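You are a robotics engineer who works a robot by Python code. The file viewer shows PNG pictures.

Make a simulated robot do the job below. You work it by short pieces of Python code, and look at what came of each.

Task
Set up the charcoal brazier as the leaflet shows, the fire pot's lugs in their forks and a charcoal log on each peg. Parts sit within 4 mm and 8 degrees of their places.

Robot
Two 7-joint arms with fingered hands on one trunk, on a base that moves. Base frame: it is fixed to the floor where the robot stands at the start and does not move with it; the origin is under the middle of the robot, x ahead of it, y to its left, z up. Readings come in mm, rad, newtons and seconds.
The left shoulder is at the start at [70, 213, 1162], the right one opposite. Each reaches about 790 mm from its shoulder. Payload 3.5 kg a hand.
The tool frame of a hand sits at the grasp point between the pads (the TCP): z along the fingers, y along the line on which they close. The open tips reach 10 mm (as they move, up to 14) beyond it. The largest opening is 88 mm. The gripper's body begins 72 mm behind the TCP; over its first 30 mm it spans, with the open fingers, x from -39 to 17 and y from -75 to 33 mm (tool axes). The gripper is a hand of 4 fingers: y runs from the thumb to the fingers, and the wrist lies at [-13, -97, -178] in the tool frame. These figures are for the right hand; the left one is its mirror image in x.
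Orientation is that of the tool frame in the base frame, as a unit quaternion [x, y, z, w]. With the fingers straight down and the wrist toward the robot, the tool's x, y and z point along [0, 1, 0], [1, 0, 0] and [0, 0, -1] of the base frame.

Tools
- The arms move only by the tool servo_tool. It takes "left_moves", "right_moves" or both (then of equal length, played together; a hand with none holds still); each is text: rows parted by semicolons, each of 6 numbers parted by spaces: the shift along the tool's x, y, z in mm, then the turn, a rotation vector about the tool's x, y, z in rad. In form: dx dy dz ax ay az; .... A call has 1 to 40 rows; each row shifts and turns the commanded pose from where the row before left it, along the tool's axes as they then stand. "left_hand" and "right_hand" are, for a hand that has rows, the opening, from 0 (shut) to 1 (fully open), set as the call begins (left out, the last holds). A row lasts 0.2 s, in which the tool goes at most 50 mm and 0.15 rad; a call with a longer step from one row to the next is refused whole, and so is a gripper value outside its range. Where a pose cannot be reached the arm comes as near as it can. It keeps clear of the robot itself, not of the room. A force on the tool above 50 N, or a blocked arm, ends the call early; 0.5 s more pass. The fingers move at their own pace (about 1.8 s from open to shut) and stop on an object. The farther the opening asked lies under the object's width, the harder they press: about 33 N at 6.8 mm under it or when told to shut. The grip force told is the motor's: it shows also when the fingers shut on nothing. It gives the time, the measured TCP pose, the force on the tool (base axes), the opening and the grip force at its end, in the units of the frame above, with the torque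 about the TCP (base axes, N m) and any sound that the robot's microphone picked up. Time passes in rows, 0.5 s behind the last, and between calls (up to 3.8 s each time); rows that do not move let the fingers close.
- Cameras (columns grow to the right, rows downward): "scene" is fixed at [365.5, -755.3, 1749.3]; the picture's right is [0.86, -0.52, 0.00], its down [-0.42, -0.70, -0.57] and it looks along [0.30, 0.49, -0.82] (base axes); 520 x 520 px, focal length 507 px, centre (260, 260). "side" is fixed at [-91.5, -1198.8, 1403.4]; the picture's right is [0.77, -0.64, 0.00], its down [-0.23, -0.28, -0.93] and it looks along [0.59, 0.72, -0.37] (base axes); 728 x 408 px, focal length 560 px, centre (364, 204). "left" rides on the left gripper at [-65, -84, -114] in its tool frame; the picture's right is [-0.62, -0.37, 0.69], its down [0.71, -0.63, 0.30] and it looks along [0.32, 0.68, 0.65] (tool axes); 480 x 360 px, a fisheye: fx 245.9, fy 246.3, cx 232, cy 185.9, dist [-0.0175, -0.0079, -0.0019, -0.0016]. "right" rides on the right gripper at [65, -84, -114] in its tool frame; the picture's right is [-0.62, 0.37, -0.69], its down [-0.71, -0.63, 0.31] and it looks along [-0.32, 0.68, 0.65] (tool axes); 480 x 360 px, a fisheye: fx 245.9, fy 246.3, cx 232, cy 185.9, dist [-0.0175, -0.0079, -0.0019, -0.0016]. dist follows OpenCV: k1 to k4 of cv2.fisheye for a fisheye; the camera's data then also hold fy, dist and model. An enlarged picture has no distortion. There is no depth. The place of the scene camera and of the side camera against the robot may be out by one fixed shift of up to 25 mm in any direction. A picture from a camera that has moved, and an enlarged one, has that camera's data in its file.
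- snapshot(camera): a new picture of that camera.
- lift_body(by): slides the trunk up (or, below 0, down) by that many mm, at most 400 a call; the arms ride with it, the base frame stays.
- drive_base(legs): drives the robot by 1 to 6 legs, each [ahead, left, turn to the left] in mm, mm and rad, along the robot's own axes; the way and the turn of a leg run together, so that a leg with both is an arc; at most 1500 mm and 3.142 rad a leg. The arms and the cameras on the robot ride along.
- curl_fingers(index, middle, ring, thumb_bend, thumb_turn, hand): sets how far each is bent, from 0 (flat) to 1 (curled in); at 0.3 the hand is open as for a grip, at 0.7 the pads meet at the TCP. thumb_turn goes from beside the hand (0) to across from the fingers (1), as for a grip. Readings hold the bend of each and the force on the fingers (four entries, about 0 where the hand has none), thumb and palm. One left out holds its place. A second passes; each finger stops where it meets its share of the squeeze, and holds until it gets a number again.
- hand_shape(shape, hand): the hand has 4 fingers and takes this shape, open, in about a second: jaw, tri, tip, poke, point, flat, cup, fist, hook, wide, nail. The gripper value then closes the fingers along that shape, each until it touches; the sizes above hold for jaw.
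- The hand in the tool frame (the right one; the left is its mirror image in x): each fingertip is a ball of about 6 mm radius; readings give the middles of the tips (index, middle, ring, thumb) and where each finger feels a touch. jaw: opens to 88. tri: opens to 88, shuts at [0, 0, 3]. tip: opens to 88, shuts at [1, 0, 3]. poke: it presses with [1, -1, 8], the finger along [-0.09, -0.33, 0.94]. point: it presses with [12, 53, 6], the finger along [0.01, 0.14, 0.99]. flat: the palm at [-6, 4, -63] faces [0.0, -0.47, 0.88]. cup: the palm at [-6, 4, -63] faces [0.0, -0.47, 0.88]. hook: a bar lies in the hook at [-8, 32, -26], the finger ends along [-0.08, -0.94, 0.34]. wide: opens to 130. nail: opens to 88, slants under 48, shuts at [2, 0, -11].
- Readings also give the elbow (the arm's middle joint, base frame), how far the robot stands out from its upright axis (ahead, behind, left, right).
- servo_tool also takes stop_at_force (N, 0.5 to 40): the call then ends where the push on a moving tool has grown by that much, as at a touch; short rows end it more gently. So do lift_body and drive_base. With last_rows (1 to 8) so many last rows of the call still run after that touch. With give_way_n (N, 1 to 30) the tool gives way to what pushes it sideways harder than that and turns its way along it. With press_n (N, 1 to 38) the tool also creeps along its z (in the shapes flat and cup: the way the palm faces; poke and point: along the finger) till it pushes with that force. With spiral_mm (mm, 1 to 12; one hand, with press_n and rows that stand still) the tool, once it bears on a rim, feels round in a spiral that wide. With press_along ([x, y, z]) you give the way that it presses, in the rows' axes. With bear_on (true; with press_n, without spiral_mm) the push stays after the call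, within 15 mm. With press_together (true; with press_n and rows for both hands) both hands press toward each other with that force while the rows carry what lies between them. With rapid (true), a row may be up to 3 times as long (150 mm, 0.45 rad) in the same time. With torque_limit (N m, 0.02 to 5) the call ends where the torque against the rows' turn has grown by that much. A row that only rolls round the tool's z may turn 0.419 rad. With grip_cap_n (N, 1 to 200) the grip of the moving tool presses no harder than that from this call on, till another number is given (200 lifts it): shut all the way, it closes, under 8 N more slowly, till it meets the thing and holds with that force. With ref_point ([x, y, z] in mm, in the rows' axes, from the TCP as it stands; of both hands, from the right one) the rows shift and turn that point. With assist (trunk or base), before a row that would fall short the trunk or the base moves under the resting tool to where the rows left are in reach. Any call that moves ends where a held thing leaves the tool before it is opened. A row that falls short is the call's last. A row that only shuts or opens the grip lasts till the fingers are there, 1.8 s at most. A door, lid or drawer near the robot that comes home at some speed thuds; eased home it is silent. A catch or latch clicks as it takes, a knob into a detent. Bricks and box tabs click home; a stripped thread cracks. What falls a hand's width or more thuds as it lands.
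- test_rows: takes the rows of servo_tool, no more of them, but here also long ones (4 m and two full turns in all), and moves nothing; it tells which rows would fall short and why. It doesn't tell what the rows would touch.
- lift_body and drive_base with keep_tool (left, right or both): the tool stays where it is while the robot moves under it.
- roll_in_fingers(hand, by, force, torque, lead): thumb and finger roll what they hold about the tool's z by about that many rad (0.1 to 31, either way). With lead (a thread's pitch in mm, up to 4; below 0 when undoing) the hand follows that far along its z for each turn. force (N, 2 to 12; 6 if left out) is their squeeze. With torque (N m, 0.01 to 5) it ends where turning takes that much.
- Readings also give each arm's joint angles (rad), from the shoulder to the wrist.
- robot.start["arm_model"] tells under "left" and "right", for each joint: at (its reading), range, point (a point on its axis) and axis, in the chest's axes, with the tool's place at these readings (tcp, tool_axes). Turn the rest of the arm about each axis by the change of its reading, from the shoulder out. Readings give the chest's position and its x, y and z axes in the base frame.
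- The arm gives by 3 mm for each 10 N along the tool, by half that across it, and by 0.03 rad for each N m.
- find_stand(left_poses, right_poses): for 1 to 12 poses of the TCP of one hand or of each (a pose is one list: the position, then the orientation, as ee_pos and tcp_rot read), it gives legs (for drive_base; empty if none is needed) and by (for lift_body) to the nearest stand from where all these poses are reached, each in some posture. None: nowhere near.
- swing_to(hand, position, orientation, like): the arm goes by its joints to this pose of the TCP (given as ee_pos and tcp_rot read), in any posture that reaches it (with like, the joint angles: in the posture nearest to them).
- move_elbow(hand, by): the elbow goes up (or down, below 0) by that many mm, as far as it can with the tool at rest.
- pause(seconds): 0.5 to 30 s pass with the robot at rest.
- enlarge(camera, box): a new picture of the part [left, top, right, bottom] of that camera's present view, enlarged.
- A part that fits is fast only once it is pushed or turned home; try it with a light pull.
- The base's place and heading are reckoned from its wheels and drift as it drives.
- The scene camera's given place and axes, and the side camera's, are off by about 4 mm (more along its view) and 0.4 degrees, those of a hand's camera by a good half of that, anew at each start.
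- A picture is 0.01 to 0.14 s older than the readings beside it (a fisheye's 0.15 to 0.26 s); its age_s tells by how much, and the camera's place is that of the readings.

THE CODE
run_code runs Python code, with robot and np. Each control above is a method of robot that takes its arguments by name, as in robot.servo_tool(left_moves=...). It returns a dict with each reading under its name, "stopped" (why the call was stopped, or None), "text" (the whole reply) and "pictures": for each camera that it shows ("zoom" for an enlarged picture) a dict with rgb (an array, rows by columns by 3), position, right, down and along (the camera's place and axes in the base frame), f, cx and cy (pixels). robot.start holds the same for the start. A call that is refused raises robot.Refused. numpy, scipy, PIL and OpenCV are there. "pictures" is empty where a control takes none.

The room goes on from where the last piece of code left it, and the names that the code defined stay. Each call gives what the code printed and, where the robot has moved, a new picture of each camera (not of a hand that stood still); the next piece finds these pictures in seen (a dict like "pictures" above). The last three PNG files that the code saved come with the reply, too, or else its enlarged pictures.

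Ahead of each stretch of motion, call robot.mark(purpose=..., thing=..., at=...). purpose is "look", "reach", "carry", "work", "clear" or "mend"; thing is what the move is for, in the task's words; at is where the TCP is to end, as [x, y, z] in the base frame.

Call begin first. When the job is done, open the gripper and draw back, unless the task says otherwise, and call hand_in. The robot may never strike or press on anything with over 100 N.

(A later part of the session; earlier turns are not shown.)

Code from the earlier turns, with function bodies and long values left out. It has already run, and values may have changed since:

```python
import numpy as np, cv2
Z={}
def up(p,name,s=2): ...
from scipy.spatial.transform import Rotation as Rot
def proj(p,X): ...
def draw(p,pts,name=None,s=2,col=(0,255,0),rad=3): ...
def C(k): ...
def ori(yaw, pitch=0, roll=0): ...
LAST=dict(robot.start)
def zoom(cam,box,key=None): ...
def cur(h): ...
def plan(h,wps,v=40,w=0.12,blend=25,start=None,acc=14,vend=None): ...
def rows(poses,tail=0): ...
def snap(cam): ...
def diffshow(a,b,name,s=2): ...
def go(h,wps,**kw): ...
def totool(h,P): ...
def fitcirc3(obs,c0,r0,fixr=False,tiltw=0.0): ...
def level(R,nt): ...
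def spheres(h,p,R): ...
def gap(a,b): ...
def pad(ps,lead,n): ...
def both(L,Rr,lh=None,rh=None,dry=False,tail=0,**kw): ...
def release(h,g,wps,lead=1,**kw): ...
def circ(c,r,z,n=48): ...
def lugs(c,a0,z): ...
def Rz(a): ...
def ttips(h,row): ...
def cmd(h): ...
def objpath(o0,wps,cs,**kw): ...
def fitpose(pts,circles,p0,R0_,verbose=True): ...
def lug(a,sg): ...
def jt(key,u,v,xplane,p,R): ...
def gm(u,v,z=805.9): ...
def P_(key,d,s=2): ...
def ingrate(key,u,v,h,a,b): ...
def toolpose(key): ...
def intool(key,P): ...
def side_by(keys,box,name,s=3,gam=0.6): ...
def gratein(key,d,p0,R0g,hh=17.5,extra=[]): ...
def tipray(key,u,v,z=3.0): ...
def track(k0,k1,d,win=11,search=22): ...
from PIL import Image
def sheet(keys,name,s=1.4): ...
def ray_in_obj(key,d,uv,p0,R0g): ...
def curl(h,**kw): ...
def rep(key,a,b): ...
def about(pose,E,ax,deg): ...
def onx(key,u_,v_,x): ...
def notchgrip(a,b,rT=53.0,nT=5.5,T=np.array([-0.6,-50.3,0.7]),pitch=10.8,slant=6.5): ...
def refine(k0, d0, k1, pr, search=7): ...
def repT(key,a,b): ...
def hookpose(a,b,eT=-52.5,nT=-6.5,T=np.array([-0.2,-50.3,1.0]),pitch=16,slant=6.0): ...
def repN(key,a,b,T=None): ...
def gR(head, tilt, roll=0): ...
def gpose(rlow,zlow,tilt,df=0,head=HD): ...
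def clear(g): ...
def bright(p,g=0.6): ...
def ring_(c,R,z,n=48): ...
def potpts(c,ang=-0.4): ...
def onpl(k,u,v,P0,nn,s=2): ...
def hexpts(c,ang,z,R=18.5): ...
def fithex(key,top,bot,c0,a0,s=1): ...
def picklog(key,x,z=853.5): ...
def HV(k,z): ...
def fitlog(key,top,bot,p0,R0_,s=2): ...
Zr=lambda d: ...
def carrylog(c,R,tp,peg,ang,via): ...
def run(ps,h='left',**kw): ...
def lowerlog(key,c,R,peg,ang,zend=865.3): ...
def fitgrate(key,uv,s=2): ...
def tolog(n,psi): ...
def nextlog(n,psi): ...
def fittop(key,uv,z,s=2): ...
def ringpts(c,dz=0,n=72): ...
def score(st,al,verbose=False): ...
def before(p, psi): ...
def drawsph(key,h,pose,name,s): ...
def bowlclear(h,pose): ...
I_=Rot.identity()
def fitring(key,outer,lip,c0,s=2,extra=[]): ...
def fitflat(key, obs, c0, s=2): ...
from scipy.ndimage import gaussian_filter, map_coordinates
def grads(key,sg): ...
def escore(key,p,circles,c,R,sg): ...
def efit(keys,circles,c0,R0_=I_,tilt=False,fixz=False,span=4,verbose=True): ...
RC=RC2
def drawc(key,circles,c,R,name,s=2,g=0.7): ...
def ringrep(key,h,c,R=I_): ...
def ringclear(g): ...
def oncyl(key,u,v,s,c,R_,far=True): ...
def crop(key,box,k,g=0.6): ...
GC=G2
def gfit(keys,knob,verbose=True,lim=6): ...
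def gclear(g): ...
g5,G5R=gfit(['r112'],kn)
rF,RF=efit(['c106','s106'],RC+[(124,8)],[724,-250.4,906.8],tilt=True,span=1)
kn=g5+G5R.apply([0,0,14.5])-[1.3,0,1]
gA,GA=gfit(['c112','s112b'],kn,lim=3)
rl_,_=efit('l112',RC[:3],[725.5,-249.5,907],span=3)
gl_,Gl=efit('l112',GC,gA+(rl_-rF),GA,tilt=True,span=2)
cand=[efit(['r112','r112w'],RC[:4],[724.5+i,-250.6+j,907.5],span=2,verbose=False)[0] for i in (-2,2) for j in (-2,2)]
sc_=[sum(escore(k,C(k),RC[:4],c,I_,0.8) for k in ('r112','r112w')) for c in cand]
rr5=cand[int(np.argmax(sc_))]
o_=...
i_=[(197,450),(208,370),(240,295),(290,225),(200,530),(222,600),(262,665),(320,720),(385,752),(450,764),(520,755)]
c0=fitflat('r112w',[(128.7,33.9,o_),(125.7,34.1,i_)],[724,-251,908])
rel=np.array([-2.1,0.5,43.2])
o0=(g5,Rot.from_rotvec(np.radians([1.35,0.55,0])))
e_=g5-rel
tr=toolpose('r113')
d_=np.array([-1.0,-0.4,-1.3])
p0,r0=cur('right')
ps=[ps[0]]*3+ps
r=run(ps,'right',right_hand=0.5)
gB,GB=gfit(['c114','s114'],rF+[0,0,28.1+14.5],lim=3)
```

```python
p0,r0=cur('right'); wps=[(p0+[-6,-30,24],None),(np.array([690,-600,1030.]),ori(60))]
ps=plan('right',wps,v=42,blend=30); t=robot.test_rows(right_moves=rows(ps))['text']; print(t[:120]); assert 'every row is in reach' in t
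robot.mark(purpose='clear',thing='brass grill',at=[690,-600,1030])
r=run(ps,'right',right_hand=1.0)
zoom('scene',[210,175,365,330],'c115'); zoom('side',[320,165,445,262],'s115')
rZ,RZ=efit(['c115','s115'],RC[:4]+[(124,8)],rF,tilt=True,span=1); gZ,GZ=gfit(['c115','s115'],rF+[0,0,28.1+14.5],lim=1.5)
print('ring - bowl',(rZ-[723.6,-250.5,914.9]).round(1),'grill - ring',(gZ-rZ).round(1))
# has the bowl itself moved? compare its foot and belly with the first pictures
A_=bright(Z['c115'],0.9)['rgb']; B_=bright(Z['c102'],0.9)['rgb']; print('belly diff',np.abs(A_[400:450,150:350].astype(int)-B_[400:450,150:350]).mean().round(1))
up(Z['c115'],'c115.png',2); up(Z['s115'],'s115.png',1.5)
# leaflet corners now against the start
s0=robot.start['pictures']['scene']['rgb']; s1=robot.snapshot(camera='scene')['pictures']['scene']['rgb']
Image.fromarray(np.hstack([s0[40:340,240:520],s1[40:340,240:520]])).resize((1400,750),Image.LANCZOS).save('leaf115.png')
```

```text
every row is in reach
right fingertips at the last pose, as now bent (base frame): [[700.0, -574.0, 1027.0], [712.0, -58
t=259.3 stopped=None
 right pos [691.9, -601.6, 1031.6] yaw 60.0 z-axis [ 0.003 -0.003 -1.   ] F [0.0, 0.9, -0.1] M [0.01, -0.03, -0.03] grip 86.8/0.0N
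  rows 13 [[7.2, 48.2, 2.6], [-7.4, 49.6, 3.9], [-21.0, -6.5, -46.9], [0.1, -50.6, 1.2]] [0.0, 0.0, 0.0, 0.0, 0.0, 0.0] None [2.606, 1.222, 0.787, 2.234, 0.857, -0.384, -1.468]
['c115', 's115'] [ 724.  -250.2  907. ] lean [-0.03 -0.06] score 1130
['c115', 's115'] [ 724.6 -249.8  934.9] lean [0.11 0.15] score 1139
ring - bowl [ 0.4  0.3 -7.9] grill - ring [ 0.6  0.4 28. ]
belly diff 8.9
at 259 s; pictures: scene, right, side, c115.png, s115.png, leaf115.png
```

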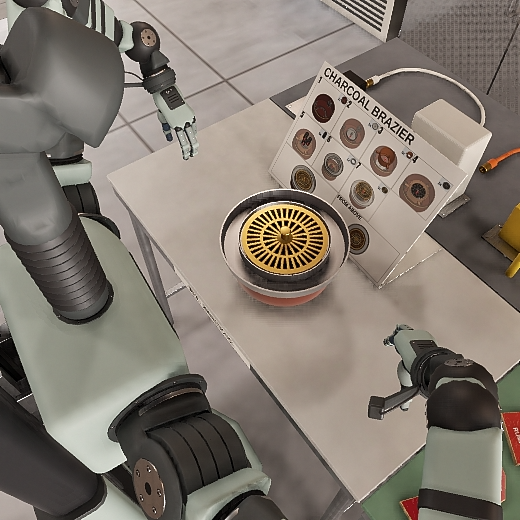

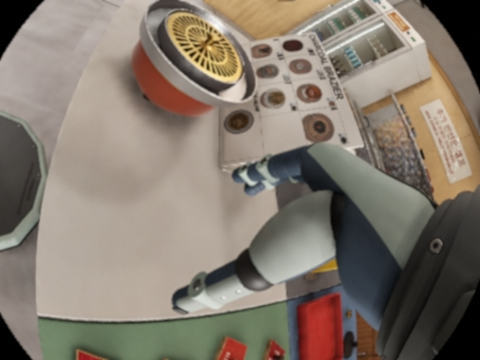

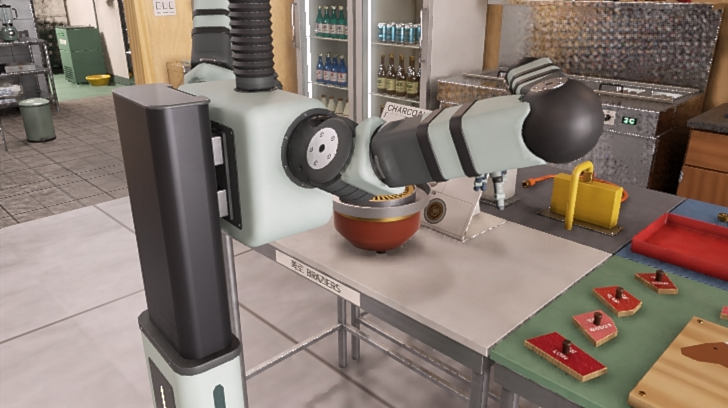

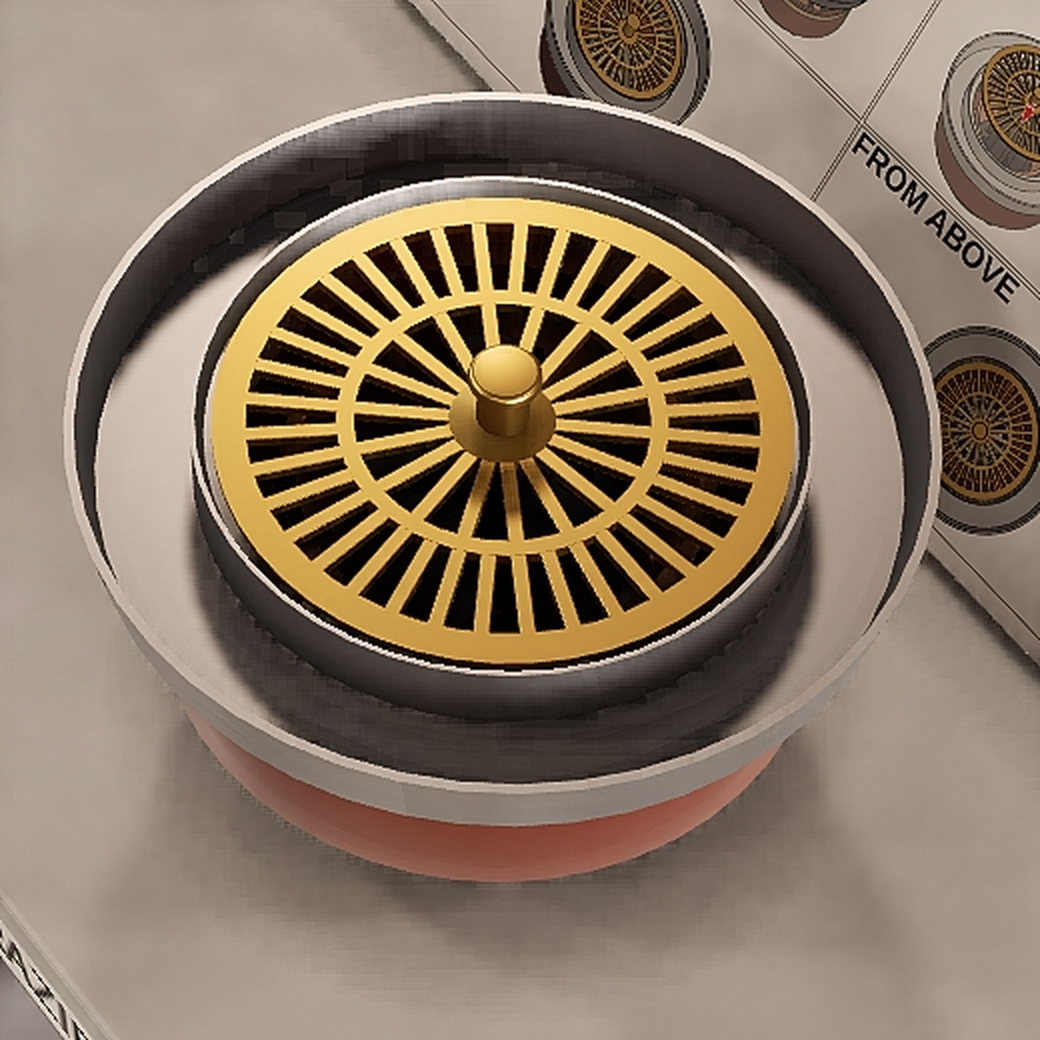

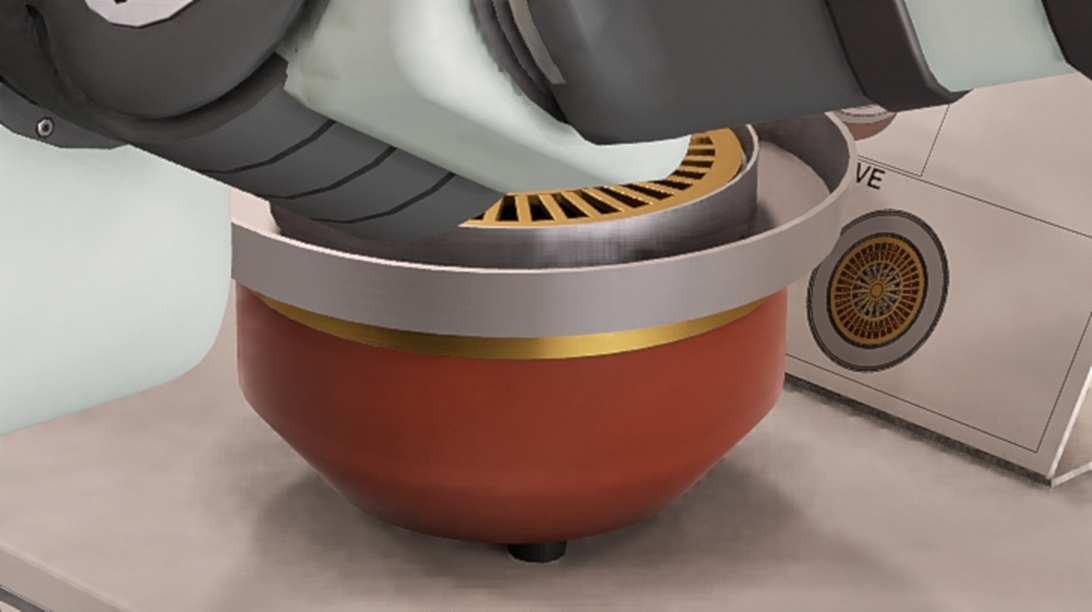

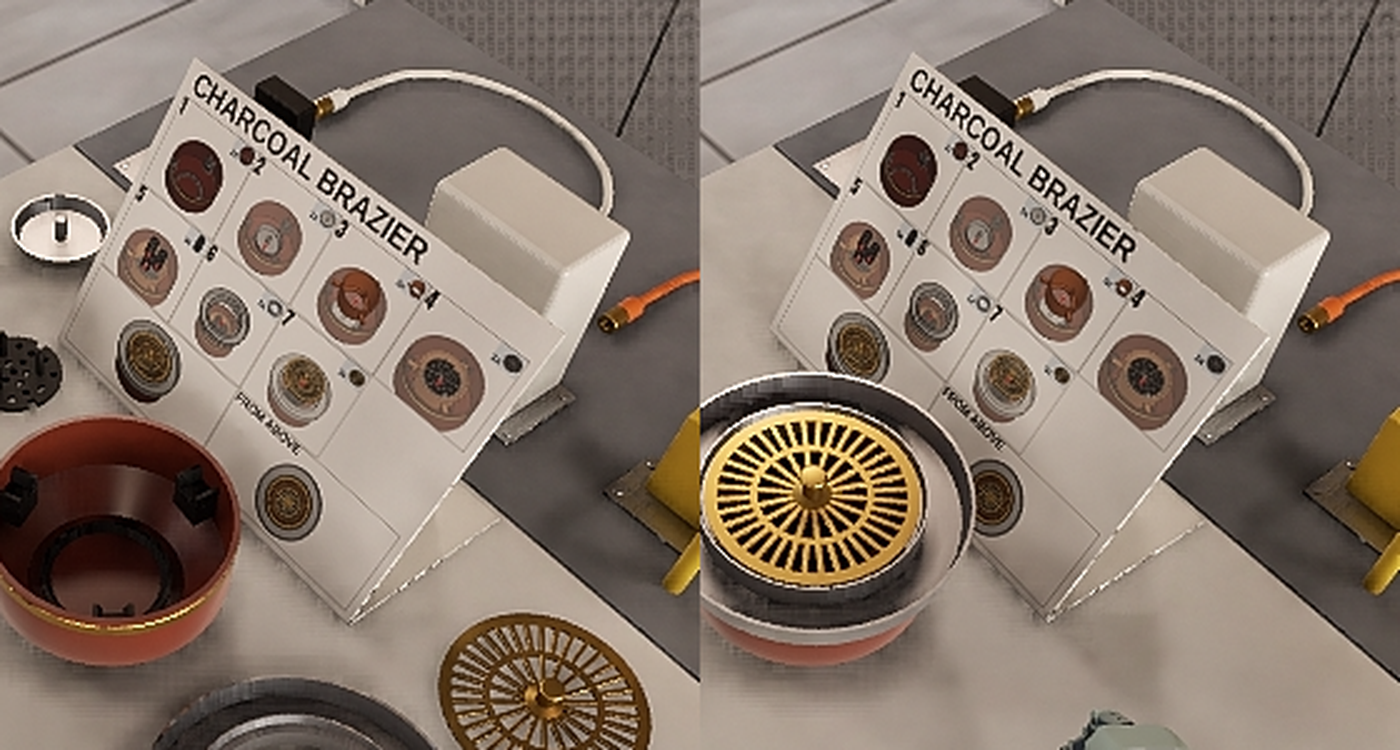

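```python
def spokes(key,c,z):
    p=C(key); G_=cv2.cvtColor(Z[key]['rgb'],cv2.COLOR_RGB2GRAY).astype(float); th=np.radians(np.arange(0,360,0.5)); v=0
    for r_ in (28,32,36,40):
        q=proj(p,np.c_[c[0]+r_*np.cos(th),c[1]+r_*np.sin(th),z+0*th]); v=v+map_coordinates(G_,[q[:,1]-.5,q[:,0]-.5],order=1)
    F=np.fft.rfft(v-v.mean()); n=int(np.argmax(np.abs(F[8:40])))+8; return n,round(float((np.degrees(-np.angle(F[n]))/n+180/n)%(360/n)-180/n),1)
print('spokes, angle',spokes('c115',gZ,gZ[2]+4))
p=zoom('right',[215,98,262,145],'r116'); up(p,'r116.png',2)
print(LAST['left_grip_width'], LAST['right_grip_width'], LAST['left_ee_pos'], LAST['right_ee_pos'])
```

```text
spokes, angle (18, 2.4)
51.1 86.8 [630.6, 8.5, 1019.9] [691.9, -601.6, 1031.6]
at 259 s; pictures: r116.png
```

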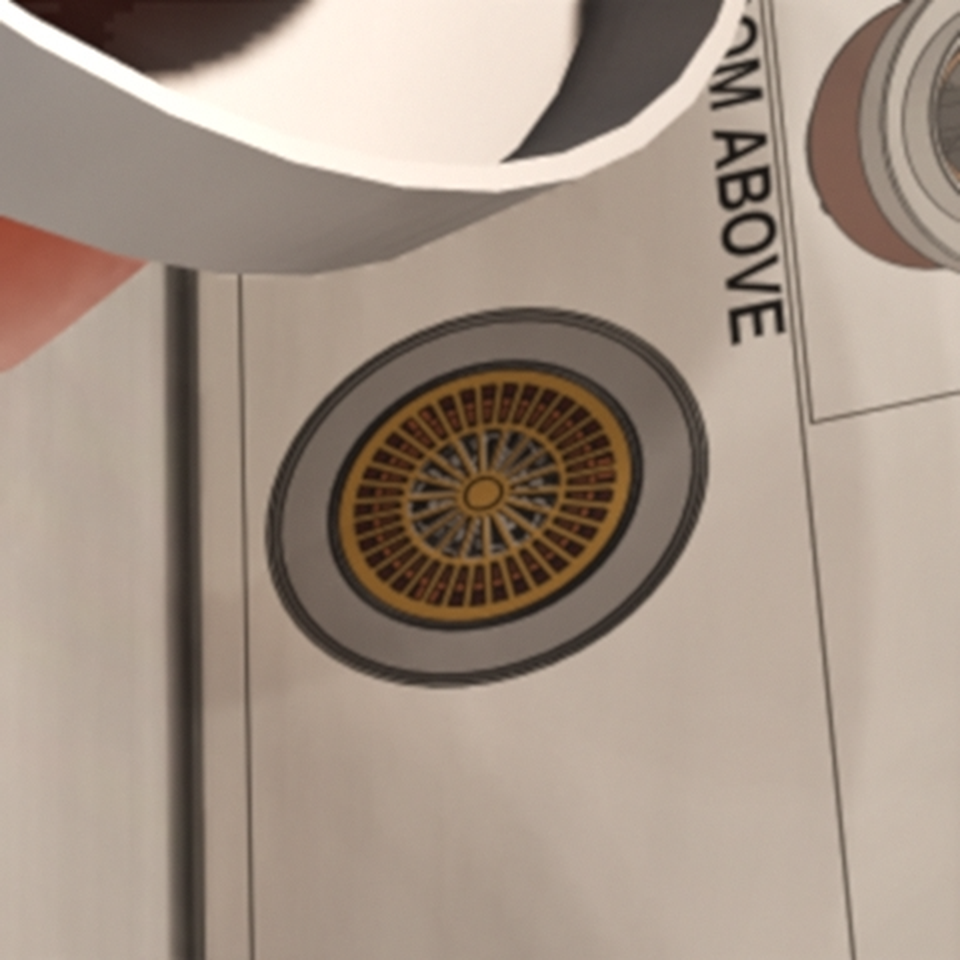

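Request:
hand_in()

```text
Handed in.
```

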